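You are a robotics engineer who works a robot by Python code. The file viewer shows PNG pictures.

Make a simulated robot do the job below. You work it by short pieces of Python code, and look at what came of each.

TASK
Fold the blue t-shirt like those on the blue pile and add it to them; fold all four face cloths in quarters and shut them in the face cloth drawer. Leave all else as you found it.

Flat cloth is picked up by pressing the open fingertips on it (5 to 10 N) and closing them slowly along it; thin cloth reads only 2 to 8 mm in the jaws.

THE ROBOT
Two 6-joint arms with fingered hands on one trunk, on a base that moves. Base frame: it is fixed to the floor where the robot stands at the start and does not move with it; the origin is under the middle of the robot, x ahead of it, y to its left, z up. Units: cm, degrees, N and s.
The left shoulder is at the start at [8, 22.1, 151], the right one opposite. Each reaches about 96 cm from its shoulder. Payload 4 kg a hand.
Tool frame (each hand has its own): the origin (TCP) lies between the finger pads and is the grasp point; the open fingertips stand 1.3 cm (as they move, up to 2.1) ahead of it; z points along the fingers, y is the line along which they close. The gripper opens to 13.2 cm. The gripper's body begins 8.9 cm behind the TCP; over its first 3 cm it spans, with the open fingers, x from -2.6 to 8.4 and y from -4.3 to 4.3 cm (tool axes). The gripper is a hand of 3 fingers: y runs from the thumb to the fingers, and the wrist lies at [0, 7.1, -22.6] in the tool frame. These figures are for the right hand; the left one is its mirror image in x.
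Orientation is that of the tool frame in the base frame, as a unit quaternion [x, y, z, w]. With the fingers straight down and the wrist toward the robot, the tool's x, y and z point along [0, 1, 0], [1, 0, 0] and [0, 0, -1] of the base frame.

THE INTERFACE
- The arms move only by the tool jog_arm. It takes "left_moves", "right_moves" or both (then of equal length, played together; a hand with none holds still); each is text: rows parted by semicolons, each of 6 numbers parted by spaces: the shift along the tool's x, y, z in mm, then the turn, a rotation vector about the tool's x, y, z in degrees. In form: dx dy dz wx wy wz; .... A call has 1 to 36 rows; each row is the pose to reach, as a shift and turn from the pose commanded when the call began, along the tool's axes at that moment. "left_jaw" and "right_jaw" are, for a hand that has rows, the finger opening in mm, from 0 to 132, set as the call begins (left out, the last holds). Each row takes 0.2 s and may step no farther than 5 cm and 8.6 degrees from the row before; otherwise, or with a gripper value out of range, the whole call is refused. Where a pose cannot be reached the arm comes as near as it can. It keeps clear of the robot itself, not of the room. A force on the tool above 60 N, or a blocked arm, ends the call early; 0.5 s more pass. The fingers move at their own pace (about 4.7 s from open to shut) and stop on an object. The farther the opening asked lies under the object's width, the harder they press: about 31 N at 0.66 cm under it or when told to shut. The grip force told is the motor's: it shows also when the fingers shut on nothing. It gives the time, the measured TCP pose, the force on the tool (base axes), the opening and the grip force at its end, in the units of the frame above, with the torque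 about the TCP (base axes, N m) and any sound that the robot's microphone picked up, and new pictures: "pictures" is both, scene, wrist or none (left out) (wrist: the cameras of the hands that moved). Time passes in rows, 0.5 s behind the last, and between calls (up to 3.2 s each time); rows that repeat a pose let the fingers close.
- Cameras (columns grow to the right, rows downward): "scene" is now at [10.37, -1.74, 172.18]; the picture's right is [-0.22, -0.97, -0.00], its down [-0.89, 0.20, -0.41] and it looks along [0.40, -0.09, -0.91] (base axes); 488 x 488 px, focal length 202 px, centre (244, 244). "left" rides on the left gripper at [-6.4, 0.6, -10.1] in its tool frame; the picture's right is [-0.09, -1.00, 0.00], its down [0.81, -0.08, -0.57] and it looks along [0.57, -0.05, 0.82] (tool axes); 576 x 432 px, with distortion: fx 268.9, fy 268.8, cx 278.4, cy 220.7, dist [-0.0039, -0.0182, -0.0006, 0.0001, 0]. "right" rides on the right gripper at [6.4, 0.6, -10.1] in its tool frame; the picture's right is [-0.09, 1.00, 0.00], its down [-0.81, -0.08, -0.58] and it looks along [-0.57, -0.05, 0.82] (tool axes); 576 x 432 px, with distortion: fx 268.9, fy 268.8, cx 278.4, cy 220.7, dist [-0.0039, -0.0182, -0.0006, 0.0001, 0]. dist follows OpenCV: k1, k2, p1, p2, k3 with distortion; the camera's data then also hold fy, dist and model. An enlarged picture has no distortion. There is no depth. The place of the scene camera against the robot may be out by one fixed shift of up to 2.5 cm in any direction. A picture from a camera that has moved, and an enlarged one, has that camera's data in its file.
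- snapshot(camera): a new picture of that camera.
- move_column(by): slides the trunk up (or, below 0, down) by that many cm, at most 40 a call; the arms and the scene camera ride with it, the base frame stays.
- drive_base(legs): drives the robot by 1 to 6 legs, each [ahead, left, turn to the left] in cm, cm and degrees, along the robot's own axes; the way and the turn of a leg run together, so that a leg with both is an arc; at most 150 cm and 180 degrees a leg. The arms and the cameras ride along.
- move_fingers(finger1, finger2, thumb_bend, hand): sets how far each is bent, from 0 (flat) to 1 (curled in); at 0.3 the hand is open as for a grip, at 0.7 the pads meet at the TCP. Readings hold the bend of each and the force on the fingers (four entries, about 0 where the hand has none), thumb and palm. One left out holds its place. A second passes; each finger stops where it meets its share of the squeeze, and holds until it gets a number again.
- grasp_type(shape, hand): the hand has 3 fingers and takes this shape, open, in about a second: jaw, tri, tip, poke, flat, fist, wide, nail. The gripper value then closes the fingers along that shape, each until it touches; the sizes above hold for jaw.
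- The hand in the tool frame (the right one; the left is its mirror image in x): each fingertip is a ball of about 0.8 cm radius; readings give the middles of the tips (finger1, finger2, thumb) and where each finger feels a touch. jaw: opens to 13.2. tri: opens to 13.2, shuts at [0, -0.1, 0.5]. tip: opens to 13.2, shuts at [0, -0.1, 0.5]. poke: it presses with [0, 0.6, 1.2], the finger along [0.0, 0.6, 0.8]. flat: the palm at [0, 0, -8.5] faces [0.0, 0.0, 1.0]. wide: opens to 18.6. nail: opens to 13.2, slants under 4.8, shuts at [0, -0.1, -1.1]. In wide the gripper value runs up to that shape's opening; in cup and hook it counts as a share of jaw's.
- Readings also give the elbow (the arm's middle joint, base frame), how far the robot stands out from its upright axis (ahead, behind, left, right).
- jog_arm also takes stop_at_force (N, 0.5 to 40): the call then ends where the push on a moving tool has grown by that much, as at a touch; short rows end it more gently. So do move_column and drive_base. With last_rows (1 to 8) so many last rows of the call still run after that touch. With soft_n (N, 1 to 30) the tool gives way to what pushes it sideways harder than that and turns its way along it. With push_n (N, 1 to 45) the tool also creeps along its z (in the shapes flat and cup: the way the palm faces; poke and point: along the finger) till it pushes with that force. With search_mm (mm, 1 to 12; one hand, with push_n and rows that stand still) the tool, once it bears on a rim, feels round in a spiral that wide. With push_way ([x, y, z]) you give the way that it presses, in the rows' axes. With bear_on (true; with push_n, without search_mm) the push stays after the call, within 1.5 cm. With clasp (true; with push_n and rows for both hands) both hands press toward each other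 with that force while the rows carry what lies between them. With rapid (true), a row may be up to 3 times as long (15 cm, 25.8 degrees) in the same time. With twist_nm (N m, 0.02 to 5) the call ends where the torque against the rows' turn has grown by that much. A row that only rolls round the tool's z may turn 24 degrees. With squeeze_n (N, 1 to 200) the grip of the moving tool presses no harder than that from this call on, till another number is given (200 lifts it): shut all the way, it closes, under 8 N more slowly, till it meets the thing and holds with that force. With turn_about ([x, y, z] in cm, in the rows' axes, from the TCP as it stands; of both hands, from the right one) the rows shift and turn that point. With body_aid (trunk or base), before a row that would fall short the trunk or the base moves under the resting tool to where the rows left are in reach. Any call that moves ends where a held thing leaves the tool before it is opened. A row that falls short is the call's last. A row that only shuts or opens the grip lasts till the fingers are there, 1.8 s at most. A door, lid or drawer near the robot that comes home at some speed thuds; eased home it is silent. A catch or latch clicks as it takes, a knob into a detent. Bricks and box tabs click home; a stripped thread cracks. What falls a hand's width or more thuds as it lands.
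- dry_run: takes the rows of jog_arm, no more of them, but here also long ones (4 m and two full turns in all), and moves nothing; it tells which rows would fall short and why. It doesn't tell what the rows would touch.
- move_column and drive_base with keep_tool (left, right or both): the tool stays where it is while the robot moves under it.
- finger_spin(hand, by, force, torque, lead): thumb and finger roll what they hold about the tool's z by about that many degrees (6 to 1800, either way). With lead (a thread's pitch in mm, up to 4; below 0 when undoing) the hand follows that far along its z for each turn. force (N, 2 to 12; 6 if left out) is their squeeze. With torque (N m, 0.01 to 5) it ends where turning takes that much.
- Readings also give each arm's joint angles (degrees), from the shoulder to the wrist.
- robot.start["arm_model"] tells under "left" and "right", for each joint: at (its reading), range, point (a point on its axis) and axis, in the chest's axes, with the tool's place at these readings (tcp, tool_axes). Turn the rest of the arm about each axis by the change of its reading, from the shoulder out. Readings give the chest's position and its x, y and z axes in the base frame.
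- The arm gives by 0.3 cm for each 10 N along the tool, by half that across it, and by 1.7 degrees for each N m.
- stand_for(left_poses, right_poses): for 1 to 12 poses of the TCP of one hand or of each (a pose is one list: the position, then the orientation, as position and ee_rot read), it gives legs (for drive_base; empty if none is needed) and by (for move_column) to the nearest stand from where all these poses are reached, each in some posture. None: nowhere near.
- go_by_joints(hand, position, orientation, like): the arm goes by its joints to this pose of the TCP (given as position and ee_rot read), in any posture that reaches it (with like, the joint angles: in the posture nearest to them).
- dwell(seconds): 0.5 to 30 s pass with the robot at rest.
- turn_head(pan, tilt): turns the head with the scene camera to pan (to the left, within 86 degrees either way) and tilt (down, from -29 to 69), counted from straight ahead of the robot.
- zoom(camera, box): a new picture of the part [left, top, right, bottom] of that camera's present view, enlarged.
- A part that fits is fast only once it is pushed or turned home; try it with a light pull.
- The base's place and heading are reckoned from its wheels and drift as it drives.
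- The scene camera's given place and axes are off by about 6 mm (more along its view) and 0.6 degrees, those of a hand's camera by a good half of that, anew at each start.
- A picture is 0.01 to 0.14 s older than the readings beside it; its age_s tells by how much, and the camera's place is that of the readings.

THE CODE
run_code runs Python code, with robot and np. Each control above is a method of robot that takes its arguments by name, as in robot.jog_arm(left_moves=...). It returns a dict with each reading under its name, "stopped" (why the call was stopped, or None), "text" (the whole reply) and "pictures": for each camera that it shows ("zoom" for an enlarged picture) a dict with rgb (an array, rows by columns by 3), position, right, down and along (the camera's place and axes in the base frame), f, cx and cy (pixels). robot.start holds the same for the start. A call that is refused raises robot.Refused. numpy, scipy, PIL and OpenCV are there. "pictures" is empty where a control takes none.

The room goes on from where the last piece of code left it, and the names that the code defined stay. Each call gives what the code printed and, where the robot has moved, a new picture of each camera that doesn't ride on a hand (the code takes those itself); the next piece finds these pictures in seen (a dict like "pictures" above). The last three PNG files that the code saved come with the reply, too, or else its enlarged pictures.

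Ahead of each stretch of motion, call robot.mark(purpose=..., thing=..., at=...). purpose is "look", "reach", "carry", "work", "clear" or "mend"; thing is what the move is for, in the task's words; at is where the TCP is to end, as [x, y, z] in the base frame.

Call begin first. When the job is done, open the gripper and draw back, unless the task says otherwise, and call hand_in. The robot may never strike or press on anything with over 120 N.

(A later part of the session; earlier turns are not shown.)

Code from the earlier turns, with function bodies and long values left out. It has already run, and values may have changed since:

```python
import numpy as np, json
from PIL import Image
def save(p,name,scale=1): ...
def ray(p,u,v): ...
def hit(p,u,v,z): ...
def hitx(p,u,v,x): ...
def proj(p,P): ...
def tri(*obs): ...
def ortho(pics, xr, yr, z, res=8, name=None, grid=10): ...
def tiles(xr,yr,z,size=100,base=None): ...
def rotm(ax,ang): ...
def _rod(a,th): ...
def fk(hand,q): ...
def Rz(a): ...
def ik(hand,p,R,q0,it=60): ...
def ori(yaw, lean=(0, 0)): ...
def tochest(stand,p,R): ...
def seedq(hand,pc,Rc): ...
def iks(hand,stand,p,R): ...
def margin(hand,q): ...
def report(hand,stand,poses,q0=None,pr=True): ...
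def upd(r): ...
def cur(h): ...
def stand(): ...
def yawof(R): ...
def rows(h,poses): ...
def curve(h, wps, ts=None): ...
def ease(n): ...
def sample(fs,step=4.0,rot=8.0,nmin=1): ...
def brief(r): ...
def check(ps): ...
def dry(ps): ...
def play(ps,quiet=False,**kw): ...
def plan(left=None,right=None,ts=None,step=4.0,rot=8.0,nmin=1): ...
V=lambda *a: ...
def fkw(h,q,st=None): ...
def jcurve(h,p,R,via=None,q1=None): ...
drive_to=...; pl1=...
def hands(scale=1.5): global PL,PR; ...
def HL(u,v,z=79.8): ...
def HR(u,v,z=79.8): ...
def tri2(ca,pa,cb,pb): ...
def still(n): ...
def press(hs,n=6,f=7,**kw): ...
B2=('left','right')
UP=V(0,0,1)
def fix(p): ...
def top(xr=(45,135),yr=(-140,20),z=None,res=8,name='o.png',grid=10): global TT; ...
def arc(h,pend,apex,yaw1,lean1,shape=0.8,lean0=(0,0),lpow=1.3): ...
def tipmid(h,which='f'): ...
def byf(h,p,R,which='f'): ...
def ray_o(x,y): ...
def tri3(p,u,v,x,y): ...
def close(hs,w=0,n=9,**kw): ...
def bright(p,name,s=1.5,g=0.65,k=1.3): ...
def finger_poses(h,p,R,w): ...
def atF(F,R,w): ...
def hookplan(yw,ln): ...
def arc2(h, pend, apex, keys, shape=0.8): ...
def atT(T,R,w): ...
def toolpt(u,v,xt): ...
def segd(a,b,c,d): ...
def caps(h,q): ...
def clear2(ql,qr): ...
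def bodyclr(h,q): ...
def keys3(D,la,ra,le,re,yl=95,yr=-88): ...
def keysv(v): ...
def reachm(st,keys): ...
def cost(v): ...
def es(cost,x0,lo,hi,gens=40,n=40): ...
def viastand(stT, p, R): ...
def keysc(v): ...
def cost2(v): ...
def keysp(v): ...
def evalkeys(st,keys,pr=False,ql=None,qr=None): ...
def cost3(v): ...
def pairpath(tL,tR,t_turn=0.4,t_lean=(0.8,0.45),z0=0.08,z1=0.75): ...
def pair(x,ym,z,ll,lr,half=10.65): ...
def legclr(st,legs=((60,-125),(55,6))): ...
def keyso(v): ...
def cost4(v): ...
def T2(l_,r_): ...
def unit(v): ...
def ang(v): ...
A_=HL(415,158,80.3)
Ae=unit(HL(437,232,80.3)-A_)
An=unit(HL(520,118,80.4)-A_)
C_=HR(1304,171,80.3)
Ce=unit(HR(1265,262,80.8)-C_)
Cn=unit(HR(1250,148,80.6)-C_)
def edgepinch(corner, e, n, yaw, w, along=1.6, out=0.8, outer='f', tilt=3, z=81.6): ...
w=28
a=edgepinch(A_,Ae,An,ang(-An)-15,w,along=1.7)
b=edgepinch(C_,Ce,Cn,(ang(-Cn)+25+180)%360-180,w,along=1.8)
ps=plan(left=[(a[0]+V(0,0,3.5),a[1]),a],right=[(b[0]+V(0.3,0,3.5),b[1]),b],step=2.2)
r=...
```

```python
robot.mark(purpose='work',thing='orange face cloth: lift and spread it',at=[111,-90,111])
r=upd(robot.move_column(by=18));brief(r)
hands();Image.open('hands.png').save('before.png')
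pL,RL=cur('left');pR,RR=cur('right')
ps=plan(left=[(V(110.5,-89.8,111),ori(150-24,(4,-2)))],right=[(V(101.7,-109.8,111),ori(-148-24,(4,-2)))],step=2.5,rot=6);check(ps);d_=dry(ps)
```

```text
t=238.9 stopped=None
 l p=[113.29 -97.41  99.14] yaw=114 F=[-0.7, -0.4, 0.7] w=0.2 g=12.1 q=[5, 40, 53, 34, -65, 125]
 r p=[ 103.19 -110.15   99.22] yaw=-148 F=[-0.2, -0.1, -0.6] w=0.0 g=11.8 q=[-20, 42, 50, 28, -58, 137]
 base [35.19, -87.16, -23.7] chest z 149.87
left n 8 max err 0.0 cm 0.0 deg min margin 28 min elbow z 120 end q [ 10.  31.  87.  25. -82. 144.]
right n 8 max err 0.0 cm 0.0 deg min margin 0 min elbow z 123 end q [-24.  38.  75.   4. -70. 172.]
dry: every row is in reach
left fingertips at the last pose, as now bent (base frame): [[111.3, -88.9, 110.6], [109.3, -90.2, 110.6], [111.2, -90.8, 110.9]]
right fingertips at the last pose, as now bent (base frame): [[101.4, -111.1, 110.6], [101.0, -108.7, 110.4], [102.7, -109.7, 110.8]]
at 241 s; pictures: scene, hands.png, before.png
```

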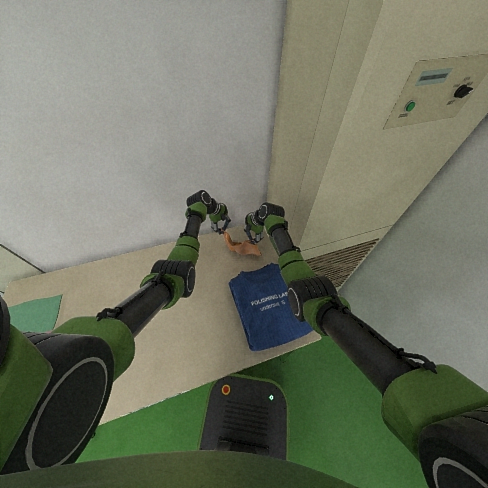

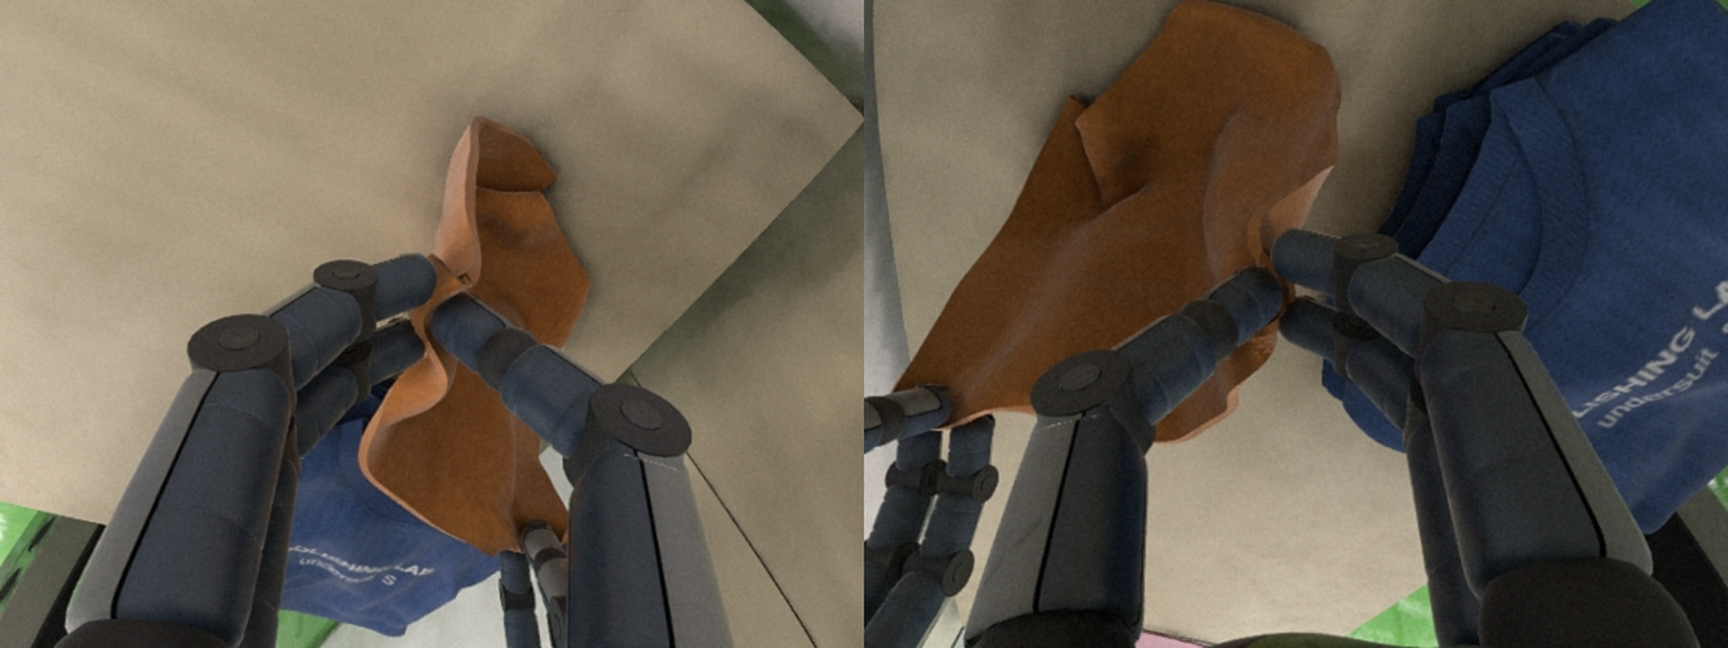

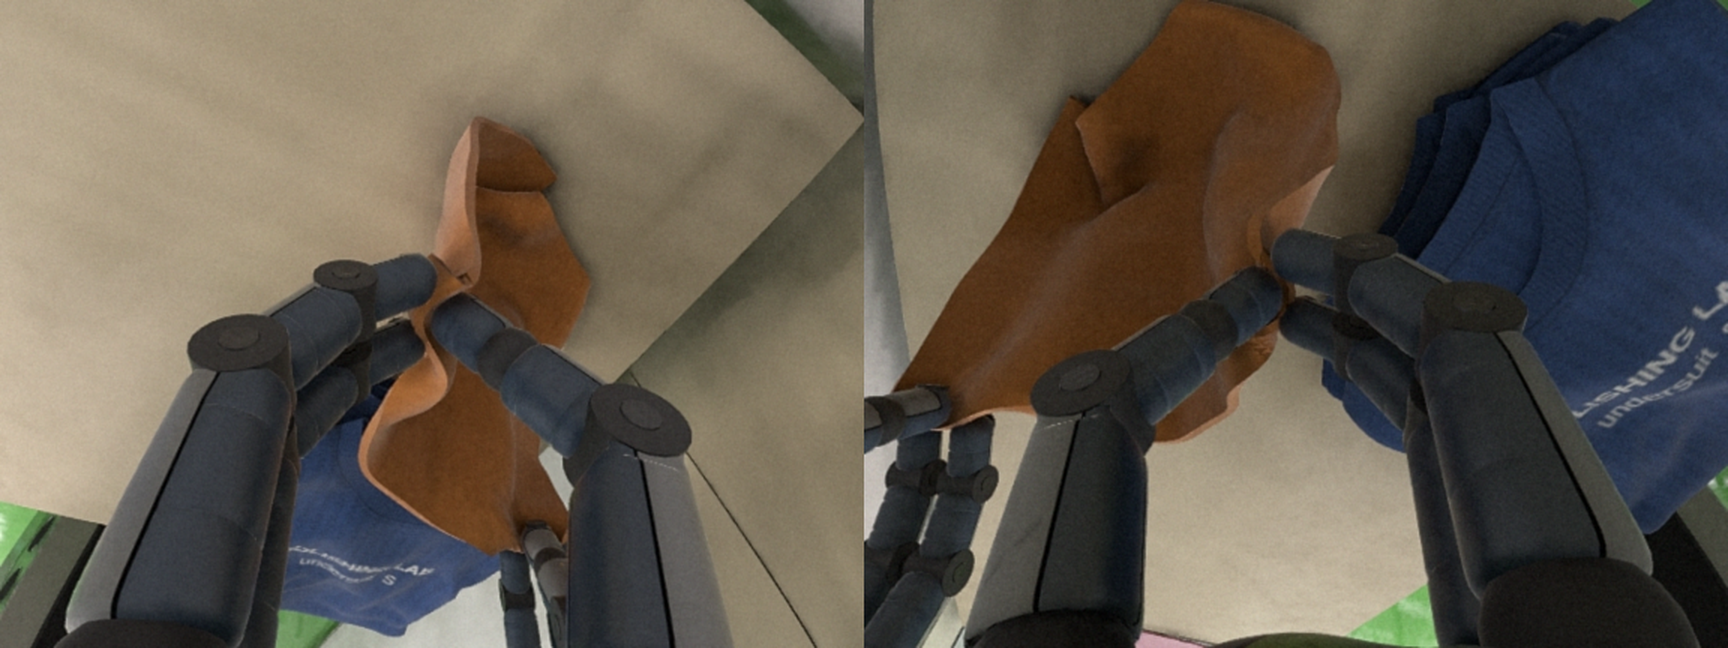

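```python
ps=plan(left=[(V(110.5,-89.8,111),ori(135,(4,-2)))],right=[(V(101.7,-109.8,111),ori(-161,(4,-2)))],step=2.5,rot=6);check(ps)
r=play(ps)
robot.mark(purpose='carry',thing='orange face cloth to the free part of the table',at=[57,-52,108])
r=drive_to(11,-63,2.5)
r=upd(robot.turn_head(pan=0,tilt=58))
hands();top(xr=(45,130),yr=(-135,20),res=8);
```

```text
left n 8 max err 0.0 cm 0.0 deg min margin 19 min elbow z 119 end q [  9.  30.  89.  20. -80. 153.]
right n 8 max err 0.0 cm 0.1 deg min margin 12 min elbow z 123 end q [-23.  39.  75.  12. -72. 160.]
t=245.3 stopped=None
 l p=[110.49 -89.77 111.12] yaw=135 F=[-0.4, -0.7, 0.2] w=0.2 g=12.0 q=[9, 30, 89, 20, -80, 153]
 r p=[ 101.67 -109.77  111.14] yaw=-161 F=[0.1, 0.5, -0.6] w=0.0 g=11.5 q=[-23, 39, 75, 12, -72, 160]
 base [35.19, -87.16, -23.7] chest z 149.87
 left joints allow a turn about the tool's z of: [70.0, -20.0] | right joints allow a turn about the tool's z of: [10.0, -100.0]
t=248.7 stopped=None
 l p=[ 80.3  -33.09 111.05] yaw=160 F=[0.1, -0.4, 1.1] w=0.17 g=12.0 q=[9, 31, 89, 20, -80, 153]
 r p=[ 81.03 -54.93 111.02] yaw=-135 F=[0.3, -0.6, -0.9] w=0.0 g=12.5 q=[-23, 39, 75, 12, -72, 160]
 base [11.54, -63.17, 2.0] chest z 149.87
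at 251 s; pictures: scene, hands.png, o.png
```

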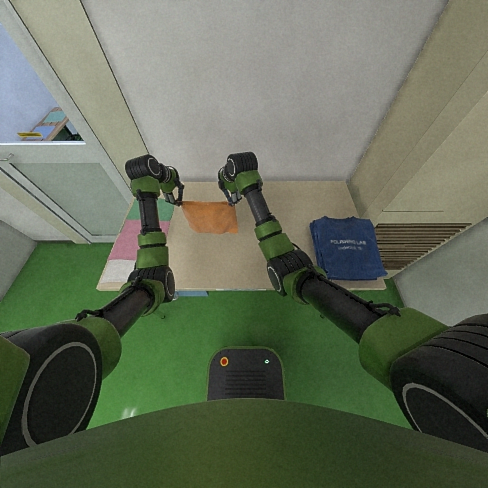

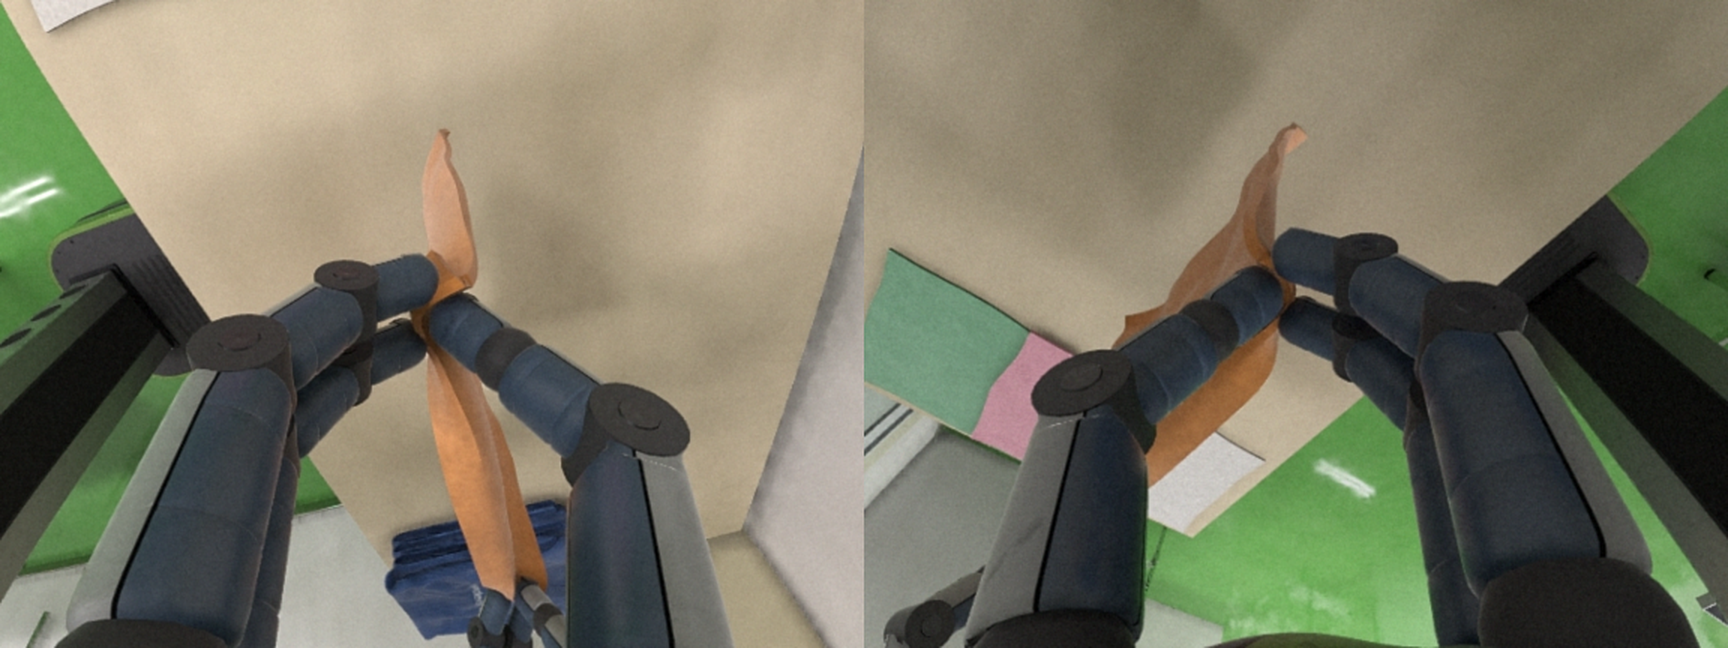

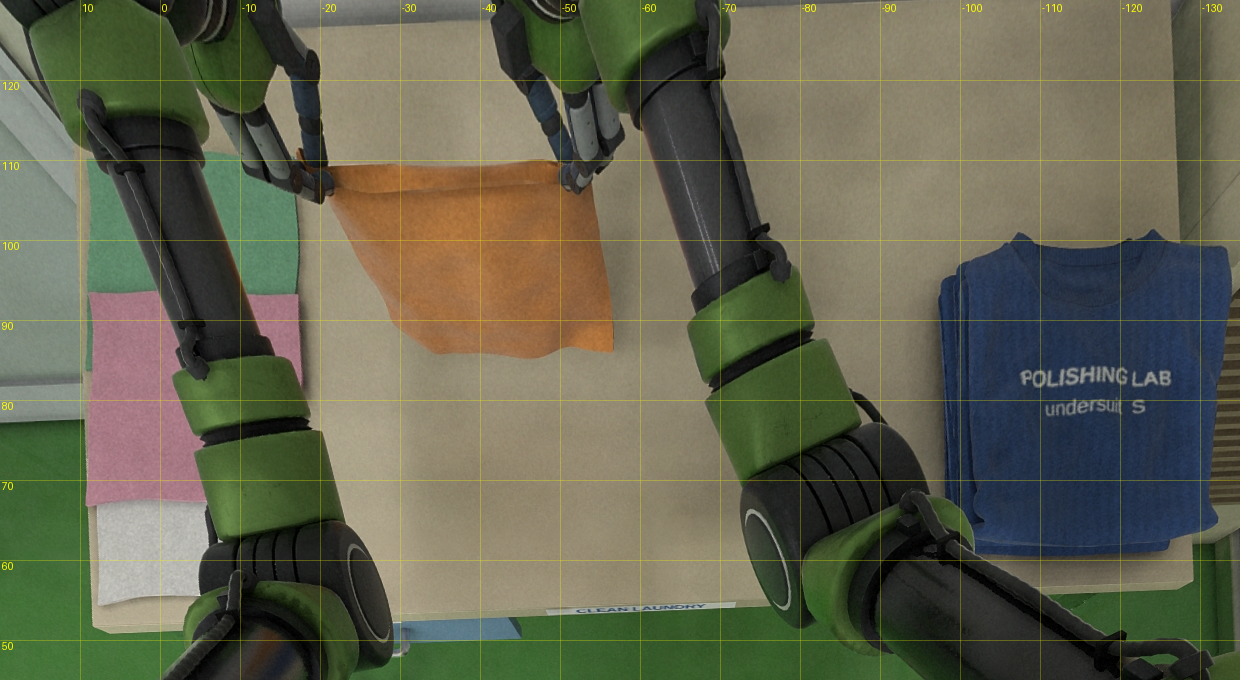

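```python
def pr2(x,ym,z,lean=0,half=11.0,yl=146,yr=-146,rot=2.4):
    d=Rz(rot)@V(0,half,0);l=(lean*np.cos(np.radians(rot)),lean*np.sin(np.radians(rot)))
    return (V(x,ym,z)+d,ori(yl+rot,l)),(V(x,ym,z)-d,ori(yr+rot,l))
K=[pr2(66,-60,109,4),pr2(57.6,-67.5,106,4),pr2(60,-67.9,103,2),pr2(67,-67.6,98,-3),pr2(76,-67.2,90.5,-10)]
robot.mark(purpose='work',thing='orange face cloth: fold in half',at=[61,-57,83])
ps=plan(left=[k_[0] for k_ in K],right=[k_[1] for k_ in K],ts=[.22,.45,.58,.77,1],step=3.6,rot=6);check(ps);d_=dry(ps)
if 'every row' in d_['text']:
    r=play(ps);hands();top(xr=(48,98),yr=(-95,-40),res=16)
```

```text
left n 34 max err 0.0 cm 0.0 deg min margin 2 min elbow z 112 end q [-14.  30.  57.  17. -59. 157.]
right n 34 max err 0.0 cm 0.0 deg min margin 11 min elbow z 112 end q [ -1.  27.  62.  23. -66. 143.]
dry: every row is in reach
left fingertips at the last pose, as now bent (base frame): [[75.8, -55.0, 89.9], [74.5, -57.0, 90.2], [76.5, -56.9, 90.0]]
right fingertips at the last pose, as now bent (base frame): [[76.7, -79.5, 89.9], [75.4, -77.5, 90.1], [77.1, -77.7, 90.0]]
t=259.5 stopped=None
 l p=[ 75.59 -56.26  90.47] yaw=148 F=[0.2, -0.5, 0.1] w=0.15 g=11.5 q=[-14, 30, 58, 17, -59, 157]
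 r p=[ 76.49 -78.21  90.47] yaw=-143 F=[-0.3, 0.4, -0.1] w=0.0 g=12.3 q=[-1, 27, 63, 23, -66, 143]
 base [11.54, -63.18, 2.0] chest z 149.87
 left joints allow a turn about the tool's z of: [60.0, -10.0] | right joints allow a turn about the tool's z of: [20.0, -60.0]
at 260 s; pictures: scene, hands.png, o.png
```

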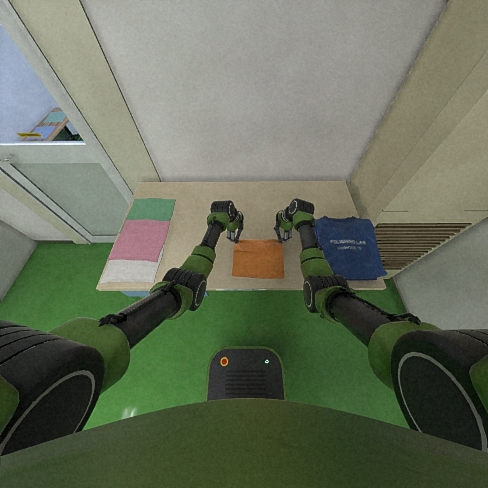

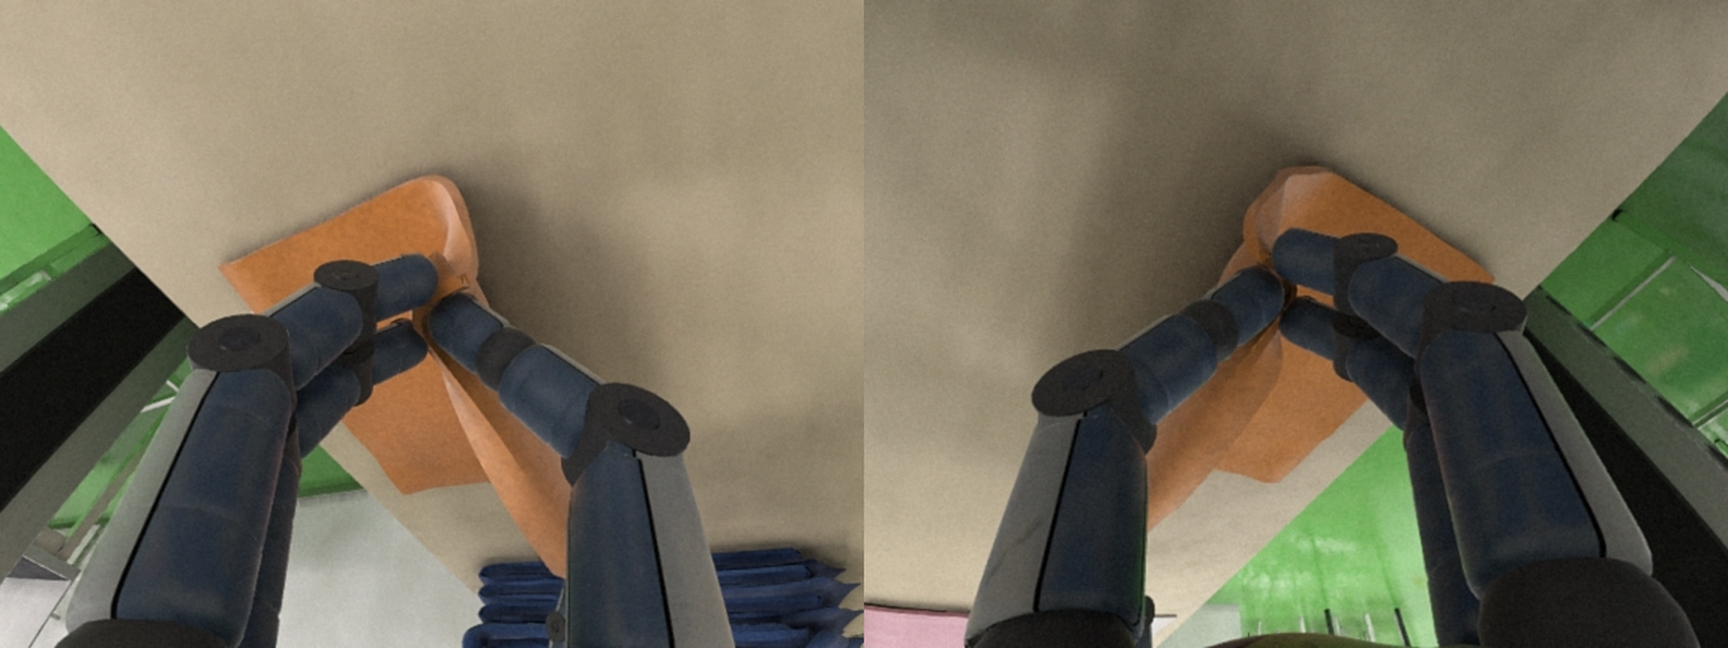

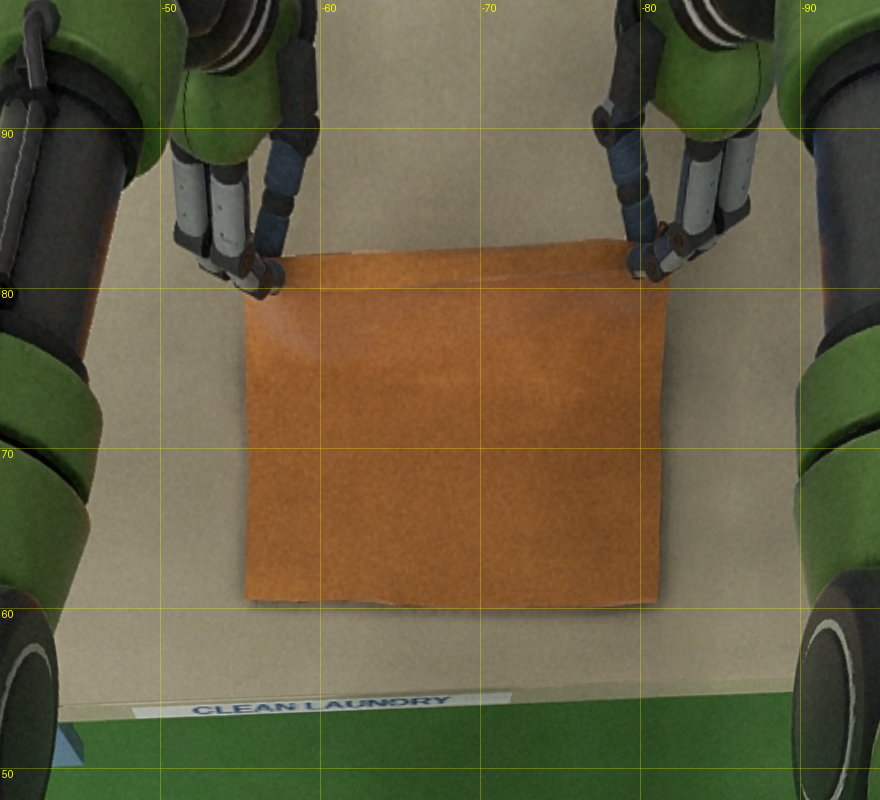

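```python
cl=HL(220,266,80.3);cr=HR(1495,278,80.3);print(cl,cr,np.linalg.norm(cl-cr))
m=(cl+cr)/2;rot=ang(cl-cr)-90;print(m,rot)
K=[pr2(m[0]+12.5,m[1]+0.3,92.2,0,rot=rot),pr2(m[0]+7,m[1],89,14,rot=rot),pr2(m[0]+2.8,m[1],83.3,26,rot=rot)]
ps=plan(left=[k_[0] for k_ in K],right=[k_[1] for k_ in K],step=1.8,rot=6);check(ps);d_=dry(ps)
if 'every row' in d_['text']:
    r=play(ps);hands();top(xr=(48,98),yr=(-95,-40),res=16)
```

```text
[ 60.68 -54.84  80.3 ] [ 59.9  -80.61  80.3 ] 25.786942345194035
[ 60.29 -67.73  80.3 ] -1.7319880217503822
left n 13 max err 0.0 cm 0.0 deg min margin 15 min elbow z 112 end q [-23.  -7.  84.  15. -15. 148.]
right n 13 max err 0.0 cm 0.0 deg min margin 25 min elbow z 112 end q [ -4. -14.  90.  45. -21. 113.]
dry: every row is in reach
left fingertips at the last pose, as now bent (base frame): [[64.0, -55.6, 83.0], [62.8, -57.5, 82.4], [64.4, -57.4, 83.5]]
right fingertips at the last pose, as now bent (base frame): [[63.2, -80.0, 82.9], [62.1, -78.0, 82.3], [63.6, -78.2, 83.3]]
t=262.6 stopped=None
 l p=[ 63.42 -56.69  83.32] yaw=142 F=[-1.1, 0.3, 1.6] w=0.15 g=11.8 q=[-23, -7, 84, 16, -15, 146]
 r p=[ 62.73 -78.69  83.34] yaw=-145 F=[1.0, 0.0, -0.9] w=0.0 g=11.8 q=[-4, -14, 90, 45, -20, 114]
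 base [11.54, -63.18, 2.0] chest z 149.88
 left joints allow a turn about the tool's z of: [0.0, 0.0] | right joints allow a turn about the tool's z of: [0.0, -330.0]
at 263 s; pictures: scene, hands.png, o.png
```

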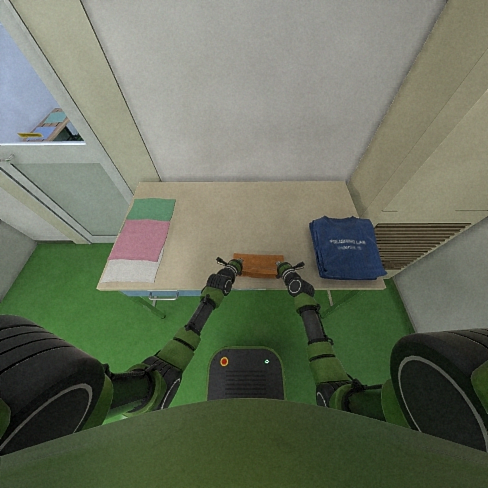

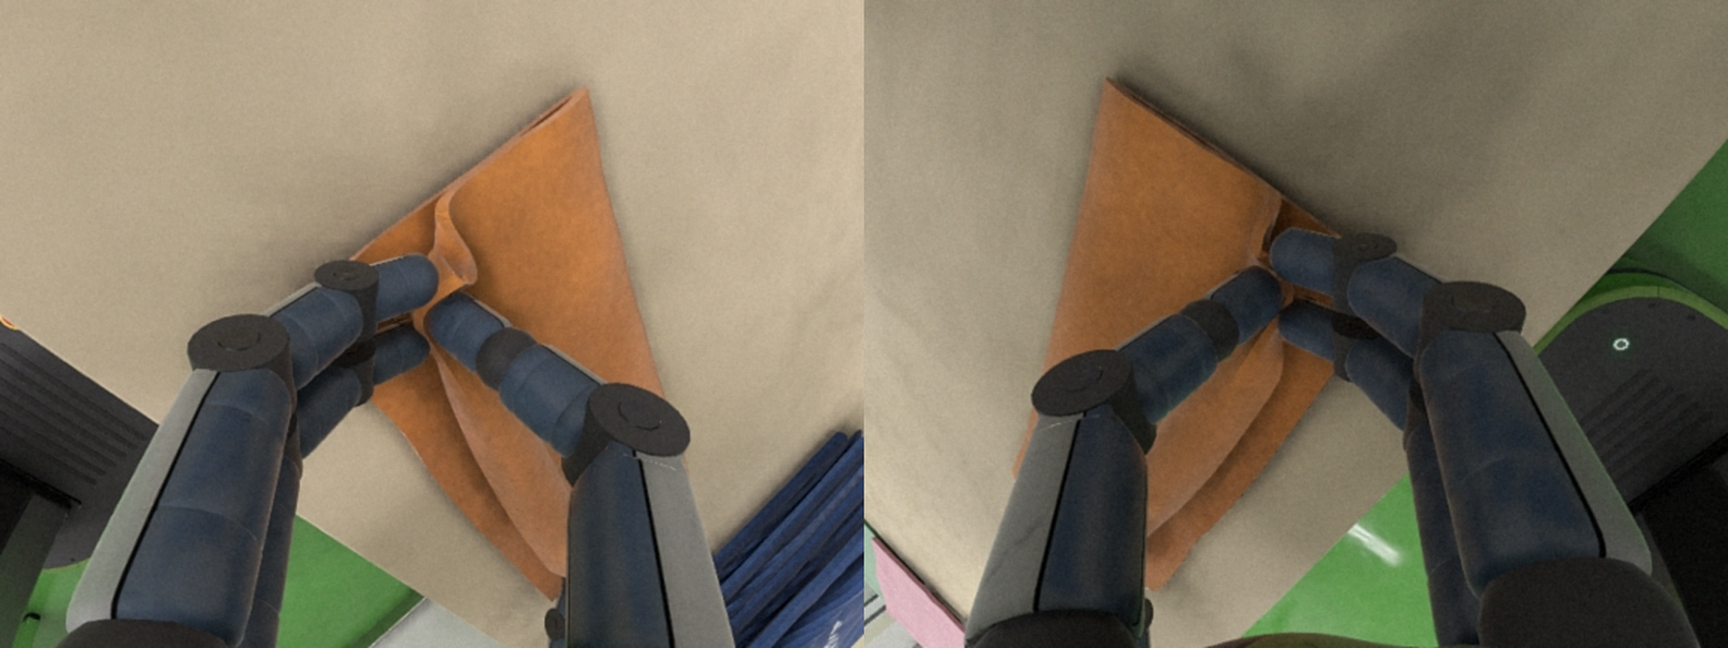

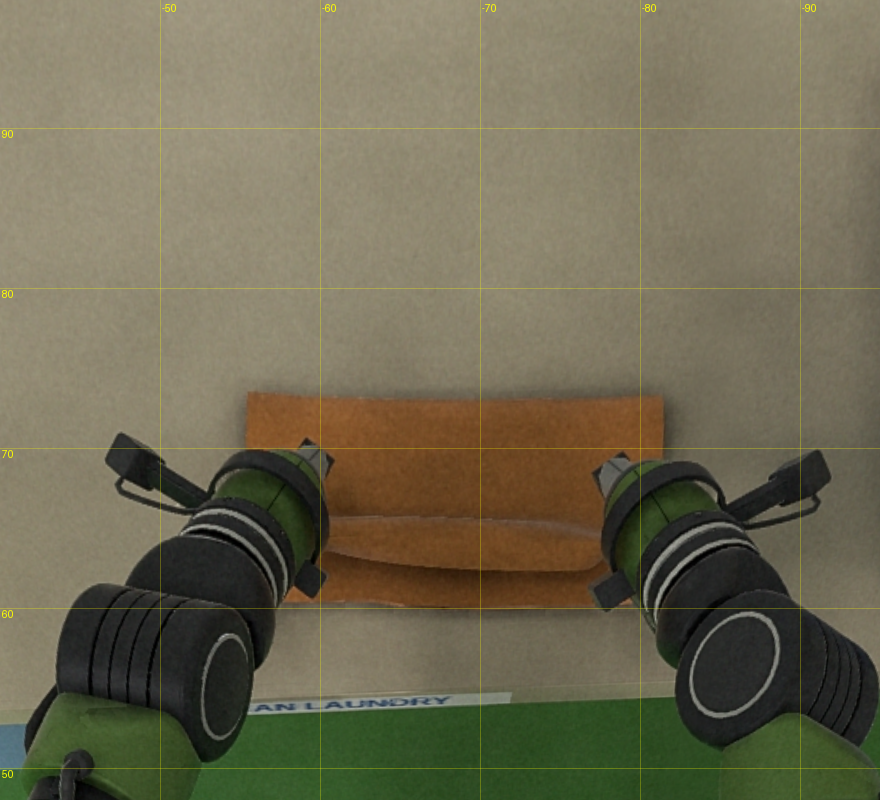

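```python
def release2(w=30,back=V(-1,0,0),up=8,yl=None,yr=None):
    pL,RL=cur('left');pR,RR=cur('right')
    ps=plan(left=[(pL+back*0.3+UP*0.3,RL),(pL+back*1.2+UP*2,RL),(pL+back*1.2+UP*up,ori(yl or yawof(RL),(8,0)))],right=[(pR+back*0.3+UP*0.3,RR),(pR+back*1.2+UP*2,RR),(pR+back*1.2+UP*up,ori(yr or yawof(RR),(8,0)))],ts=[.3,.55,1],nmin=10)
    check(ps);d_=dry(ps)
    if 'every row' in d_['text']: return play(ps,left_jaw=w,right_jaw=w)
robot.mark(purpose='clear',thing='orange face cloth',at=[62,-56.7,91])
r=release2(yl=138)
hands();top(xr=(48,98),yr=(-95,-40),res=16);
```

```text
left n 10 max err 0.0 cm 0.0 deg min margin 21 min elbow z 112 end q [-19.  -2.  99.  17. -54. 149.]
right n 10 max err 0.0 cm 0.0 deg min margin 31 min elbow z 112 end q [ -2.  -8. 106.  23. -56. 141.]
dry: every row is in reach
left fingertips at the last pose, as now bent (base frame): [[62.8, -55.6, 90.9], [61.2, -57.4, 90.6], [63.1, -57.5, 91.1]]
right fingertips at the last pose, as now bent (base frame): [[61.9, -80.0, 90.9], [60.7, -78.0, 90.6], [62.4, -78.2, 91.0]]
t=265.8 stopped=None
 l p=[ 62.15 -56.71  91.34] yaw=138 F=[-0.3, -0.3, 0.7] w=3.17 g=0.0 q=[-20, -2, 100, 17, -54, 149]
 r p=[ 61.58 -78.72  91.3 ] yaw=-145 F=[0.6, 0.0, -0.5] w=3.1 g=0.0 q=[-2, -9, 106, 23, -56, 141]
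 base [11.54, -63.18, 2.0] chest z 149.87
 left joints allow a turn about the tool's z of: [100.0, -10.0] | right joints allow a turn about the tool's z of: [20.0, -90.0]
at 266 s; pictures: scene, hands.png, o.png
```

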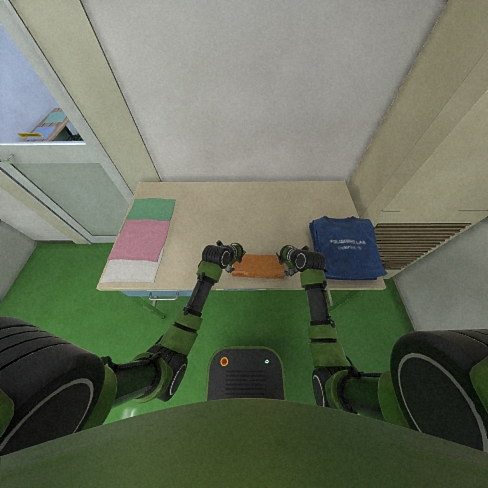

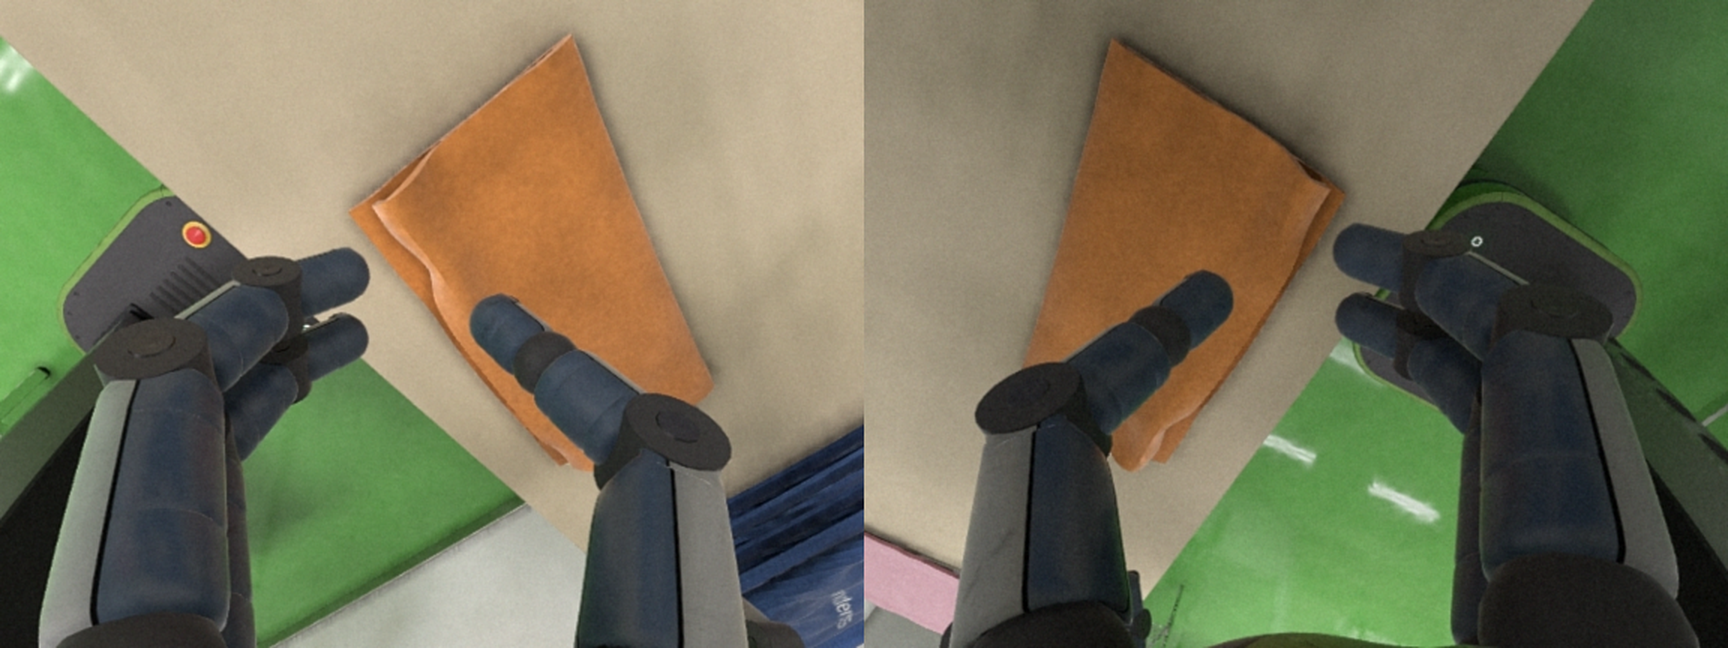

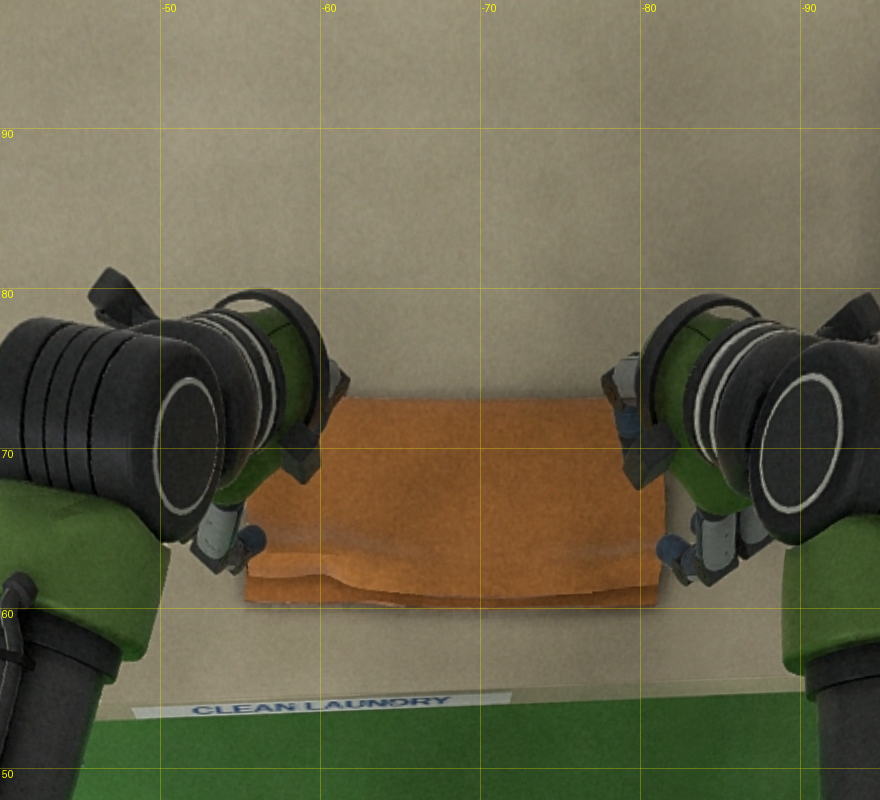

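```python
S=fix(seen['scene']);print('left leg',hit(S,164,318,0),'from start',hit(pl1,493/1.5,145/1.5,0))
def keysg(v):
    hd,xr_,yr_,z_,yl,yr,dz,l2,r2=v
    ks=[((V(108.3,7,81.6),ori(yl)),(V(109,-15.2,81.6),ori(yr)),(0,0))]
    for x,z,l in[(76,107,4),(92,90.5,-8),(79,83.3,22)]:
        a,b=pr2(x,-34,z,l,yl=l2,yr=r2);ks.append((a,b,(0,0,0,dz)))
    return (xr_,yr_,hd,z_),ks
def cost5(v):
    st,keys=keysg(v);e,m,c,b=evalkeys(st,keys)
    return 5*e-min(m/2.5,c,b,reachm(st,keys[:1])*1.5,legclr(st,((56,6),))/2.5,3)+0.02*abs(v[4]-175)+0.02*abs(v[5]+175)+0.01*abs(v[7]-165)+0.01*abs(v[8]+165)+0.03*abs(v[6]-20)
b=es(cost5,[10,34,-29,131,165,-150,20,150,-160],V(-15,22,-45,128,130,-190,12,120,-190),V(40,38,-15,140,190,-130,26,180,-120),gens=35,n=40)
print(b[0],np.round(b[1]));st,keys=keysg(b[1]);print(evalkeys(st,keys,pr=True),reachm(st,keys[:1]),legclr(st,((56,6),)));BG=b[1].copy()
```

```text
left leg [55.2   4.05  0.  ] from start [55.72  5.72  0.  ]
-0.42867786628179555 [   1.   37.  -30.  128.  177. -141.   21.  120. -157.]
[108.   7.  82.] [ 14.  34.  70.  12. -66. 162.] [-28.  53.  35.   9. -49. 167.] [ 0.   5.4 12.4 19.3]
[ 76. -23. 107.] [-22.  -9. 137.  21. -91. 150.] [ -8. -15. 142.  10. -84. 166.] [ 0.   4.9 12.3  1.8]
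[ 92. -23.  90.] [-12.  14.  83.  30. -76. 135.] [ -4.   9.  89.  14. -69. 159.] [ 0.  12.7 12.3  4.5]
[ 79. -23.  83.] [-25. -20. 101.  26. -31. 123.] [ -9. -25. 102.  27. -19. 140.] [ 0.  21.4 12.3  2.8]
(np.float64(0.018942821559678177), np.float64(4.934132763365369), np.float64(12.28194885827006), np.float64(1.7881906031209702)) 1.4138563435998748 8.806168139778574
at 266 s; pictures: none, as the robot has not moved
```

```python
STG=(36.5,-29.5,2,129)
aL=viastand(STG,V(107,6.5,89),ori(172));aR=viastand(STG,V(107.5,-14.5,89),ori(-138))
ps=plan(left=[(V(70,-44,101),ori(155,(4,0))),aL],right=[(V(70,-66,101),ori(-140,(4,0))),aR],step=4.5,rot=8);check(ps);d_=dry(ps)
if 'every row' in d_['text']:
    robot.mark(purpose='reach',thing='green face cloth',at=[107,6.5,89])
    r=play(ps,left_jaw=27,right_jaw=27,quiet=True)
    r=drive_to(*STG[:3])
    hands();Image.open('hands.png').save('before.png');PL0,PR0=PL,PR
    r=upd(robot.move_column(by=-20.5));brief(r);print(r['left_elbow'],r['right_elbow'])
    hands()
```

```text
left n 11 max err 0.0 cm 0.0 deg min margin 13 min elbow z 112 end q [ 12.  37.  77.  15. -76. 159.]
right n 11 max err 0.0 cm 0.0 deg min margin 6 min elbow z 112 end q [-27.  50.  52.   9. -63. 166.]
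dry: every row is in reach
left fingertips at the last pose, as now bent (base frame): [[79.9, -25.8, 109.4], [79.6, -28.2, 109.4], [84.5, -27.6, 109.5]]
right fingertips at the last pose, as now bent (base frame): [[81.6, -50.6, 109.4], [80.0, -48.9, 109.3], [84.4, -46.5, 109.4]]
t=272.8 stopped=None
 l p=[106.41   6.65 109.93] yaw=172 F=[0.2, 0.3, 0.9] w=2.77 g=0.1 q=[12, 36, 78, 14, -77, 159]
 r p=[106.99 -14.22 109.83] yaw=-138 F=[0.0, 0.5, 0.0] w=2.85 g=0.0 q=[-27, 49, 54, 9, -64, 167]
 base [35.86, -29.23, 2.4] chest z 149.88
t=276.0 stopped=None
 l p=[106.42   6.68  89.46] yaw=172 F=[0.5, -0.3, 0.6] w=2.77 g=0.0 q=[12, 37, 78, 14, -77, 159]
 r p=[106.92 -14.2   89.32] yaw=-138 F=[0.4, -0.2, 0.0] w=2.85 g=0.0 q=[-27, 49, 54, 9, -64, 167]
 base [35.86, -29.23, 2.4] chest z 129.42
[67.4, -0.7, 101.6] [71.5, -35.9, 107.8]
at 276 s; pictures: scene, before.png, hands.png
```

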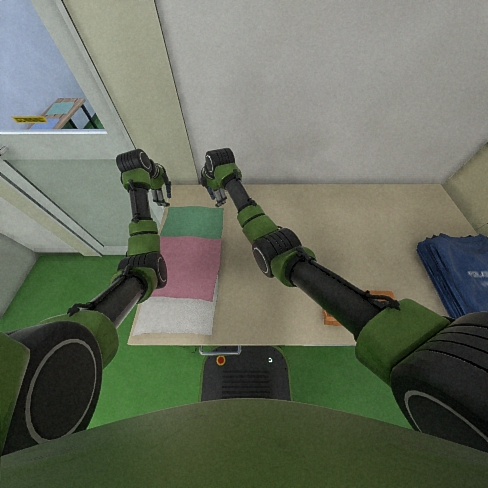

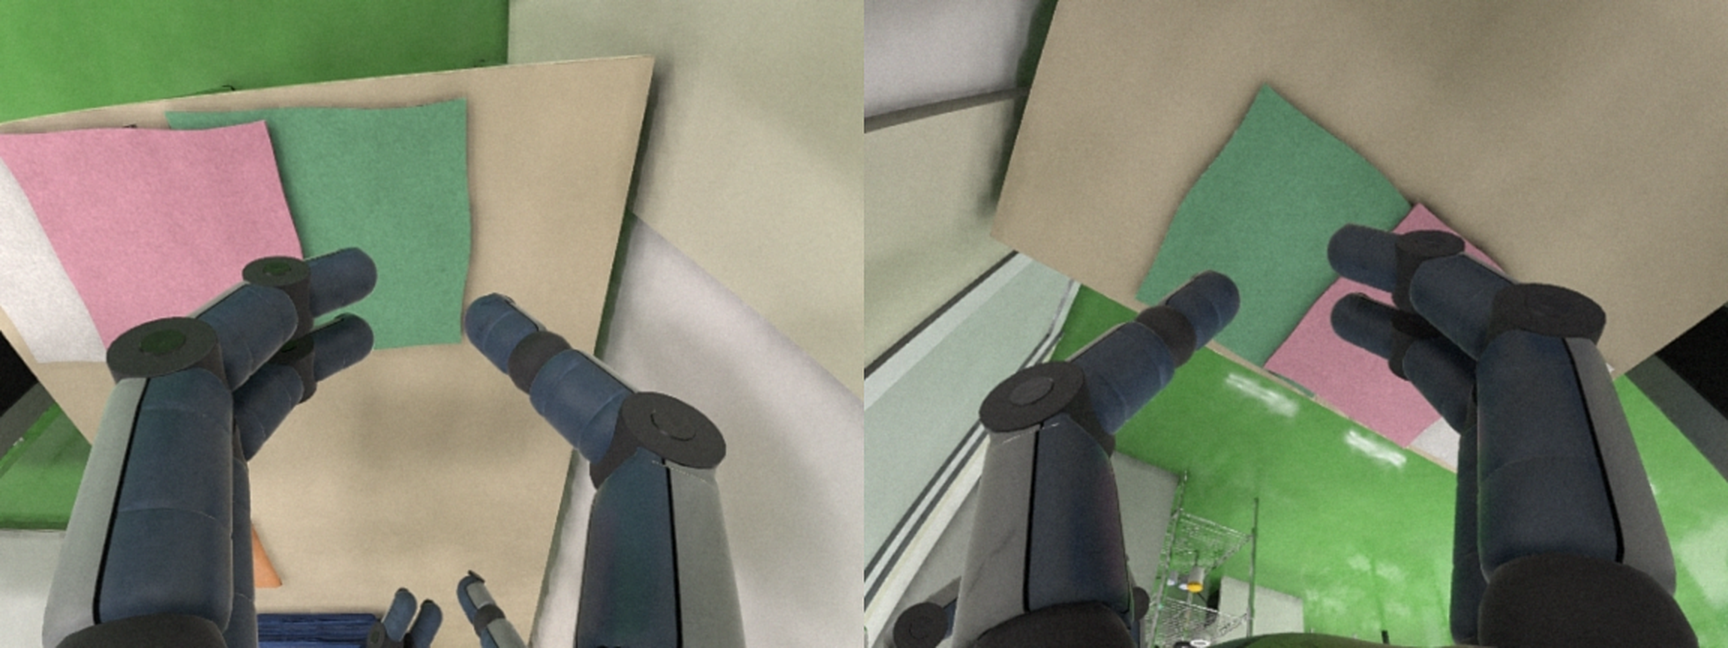

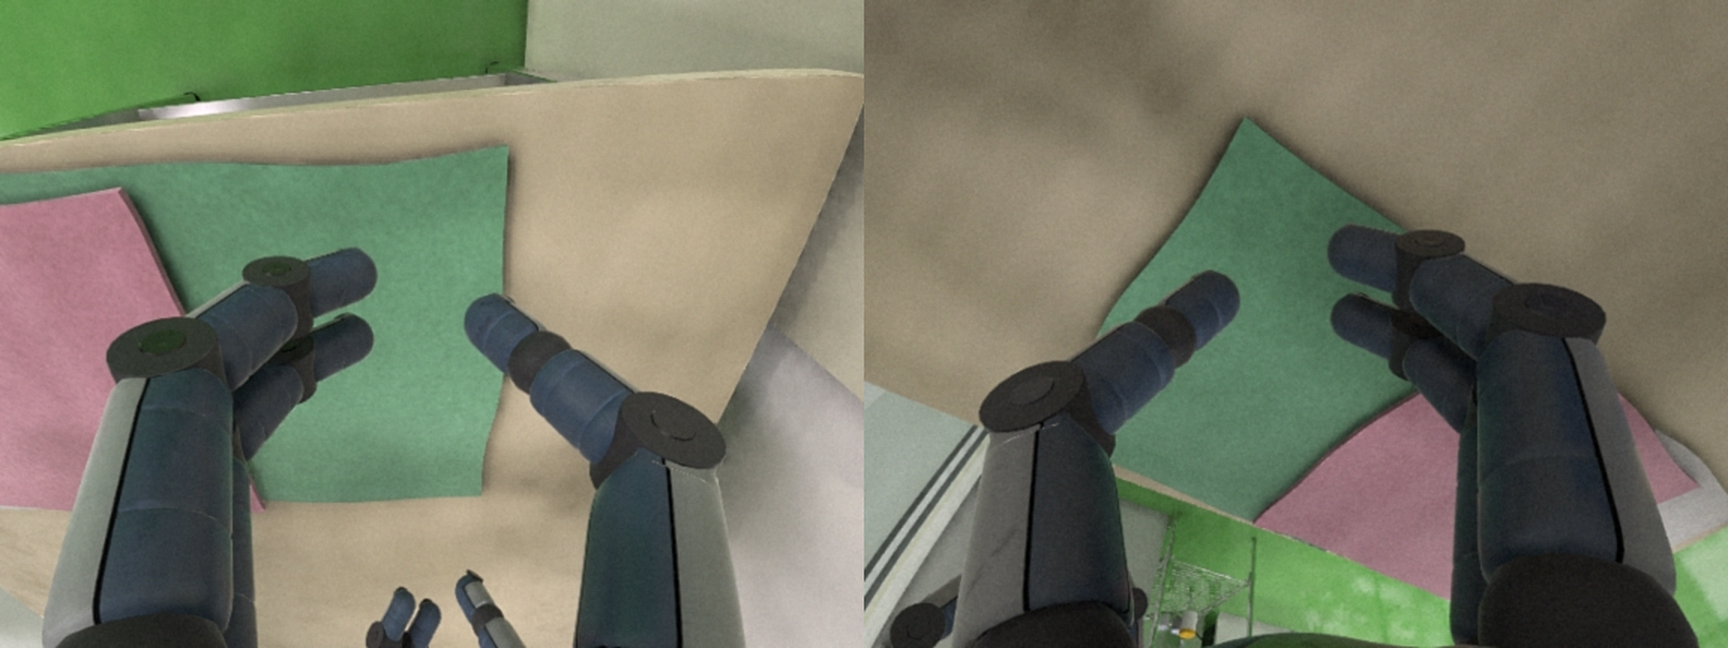

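```python
gL=HL(508,145,80.35);gR=HR(1245,118,80.35)
eL=unit(HL(504,230,80.35)-gL);nL=unit(HL(370,166,80.35)-gL);eR=unit(HR(1195,195,80.35)-gR);nR=unit(HR(1340,190,80.35)-gR)
print(gL,ang(eL),ang(nL),gR,ang(eR),ang(nR),np.linalg.norm(gL-gR))
w=27
a=edgepinch(gL,eL,nL,174,w,along=2.0,outer='t',out=0.7);b=edgepinch(gR,eR,nR,-142,w,along=2.9,outer='t',out=0.7)
print(a[0],b[0],finger_poses('left',*a,w),finger_poses('right',*b,w))
ps=plan(left=[(a[0]+V(0,0,2.5),a[1]),a],right=[(b[0]+V(0,0,2.5),b[1]),b],step=2.2);check(ps);d_=dry(ps)
def pinch2(ps,hs=B2,f=6,sq=12,n=8):
    r=play(ps,quiet=True)
    if r['stopped'] or 'out of reach' in r['text']: brief(r);return False
    r=press(hs,7,f)
    if min(r[h+'_force'][2] for h in hs)<f*0.6: r=press(hs,4,f)
    hands();Image.open('hands.png').save('before.png')
    if min(r[h+'_force'][2] for h in hs)<f*0.5: return False
    r=press(hs,n,f,squeeze_n=sq,**{h+'_jaw':0 for h in hs});hands();return True
if 'every row' in d_['text']:
    robot.mark(purpose='reach',thing='green face cloth far corners',at=list(a[0]));pinch2(ps)
```

```text
[110.54   9.63  80.35] -88.11870815379365 -174.28735763894628 [110.6  -16.57  80.35] 88.7036415032193 -178.47472406772255 26.205384751210918
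[109.1    7.62  82.12] [109.65 -13.51  82.12] [array([106.8,   6.7,  81.7]), array([107. ,   9.1,  81.7]), array([111.3,   7.4,  81.6])] [array([108.6, -15.8,  81.7]), array([107.2, -13.9,  81.7]), array([111.4, -12.2,  81.6])]
left n 6 max err 0.0 cm 0.0 deg min margin 13 min elbow z 102 end q [ 12.  41.  57.  13. -64. 158.]
right n 6 max err 1.1 cm 0.6 deg min margin 1 min elbow z 109 end q [-27.  69.   3.   9. -35. 166.]
dry: right hand would fall short: row 4, 5, 6 (row 4: the arm is stretched; short by 0.8 cm and 1.0 degrees; the last pose is in reach with the trunk moved by -5.0 cm; with body_aid the robot looks for a place from which the rows are in reach)
left fingertips at the last pose, as now bent (base frame): [[107.1, 9.0, 81.7], [106.9, 6.7, 81.7], [111.4, 7.4, 81.6]]
right fingertips at the last pose, as now bent (base frame): [[108.8, -15.8, 81.7], [107.2, -13.9, 81.7], [111.5, -12.1, 81.6]]
at 276 s; pictures: scene
```

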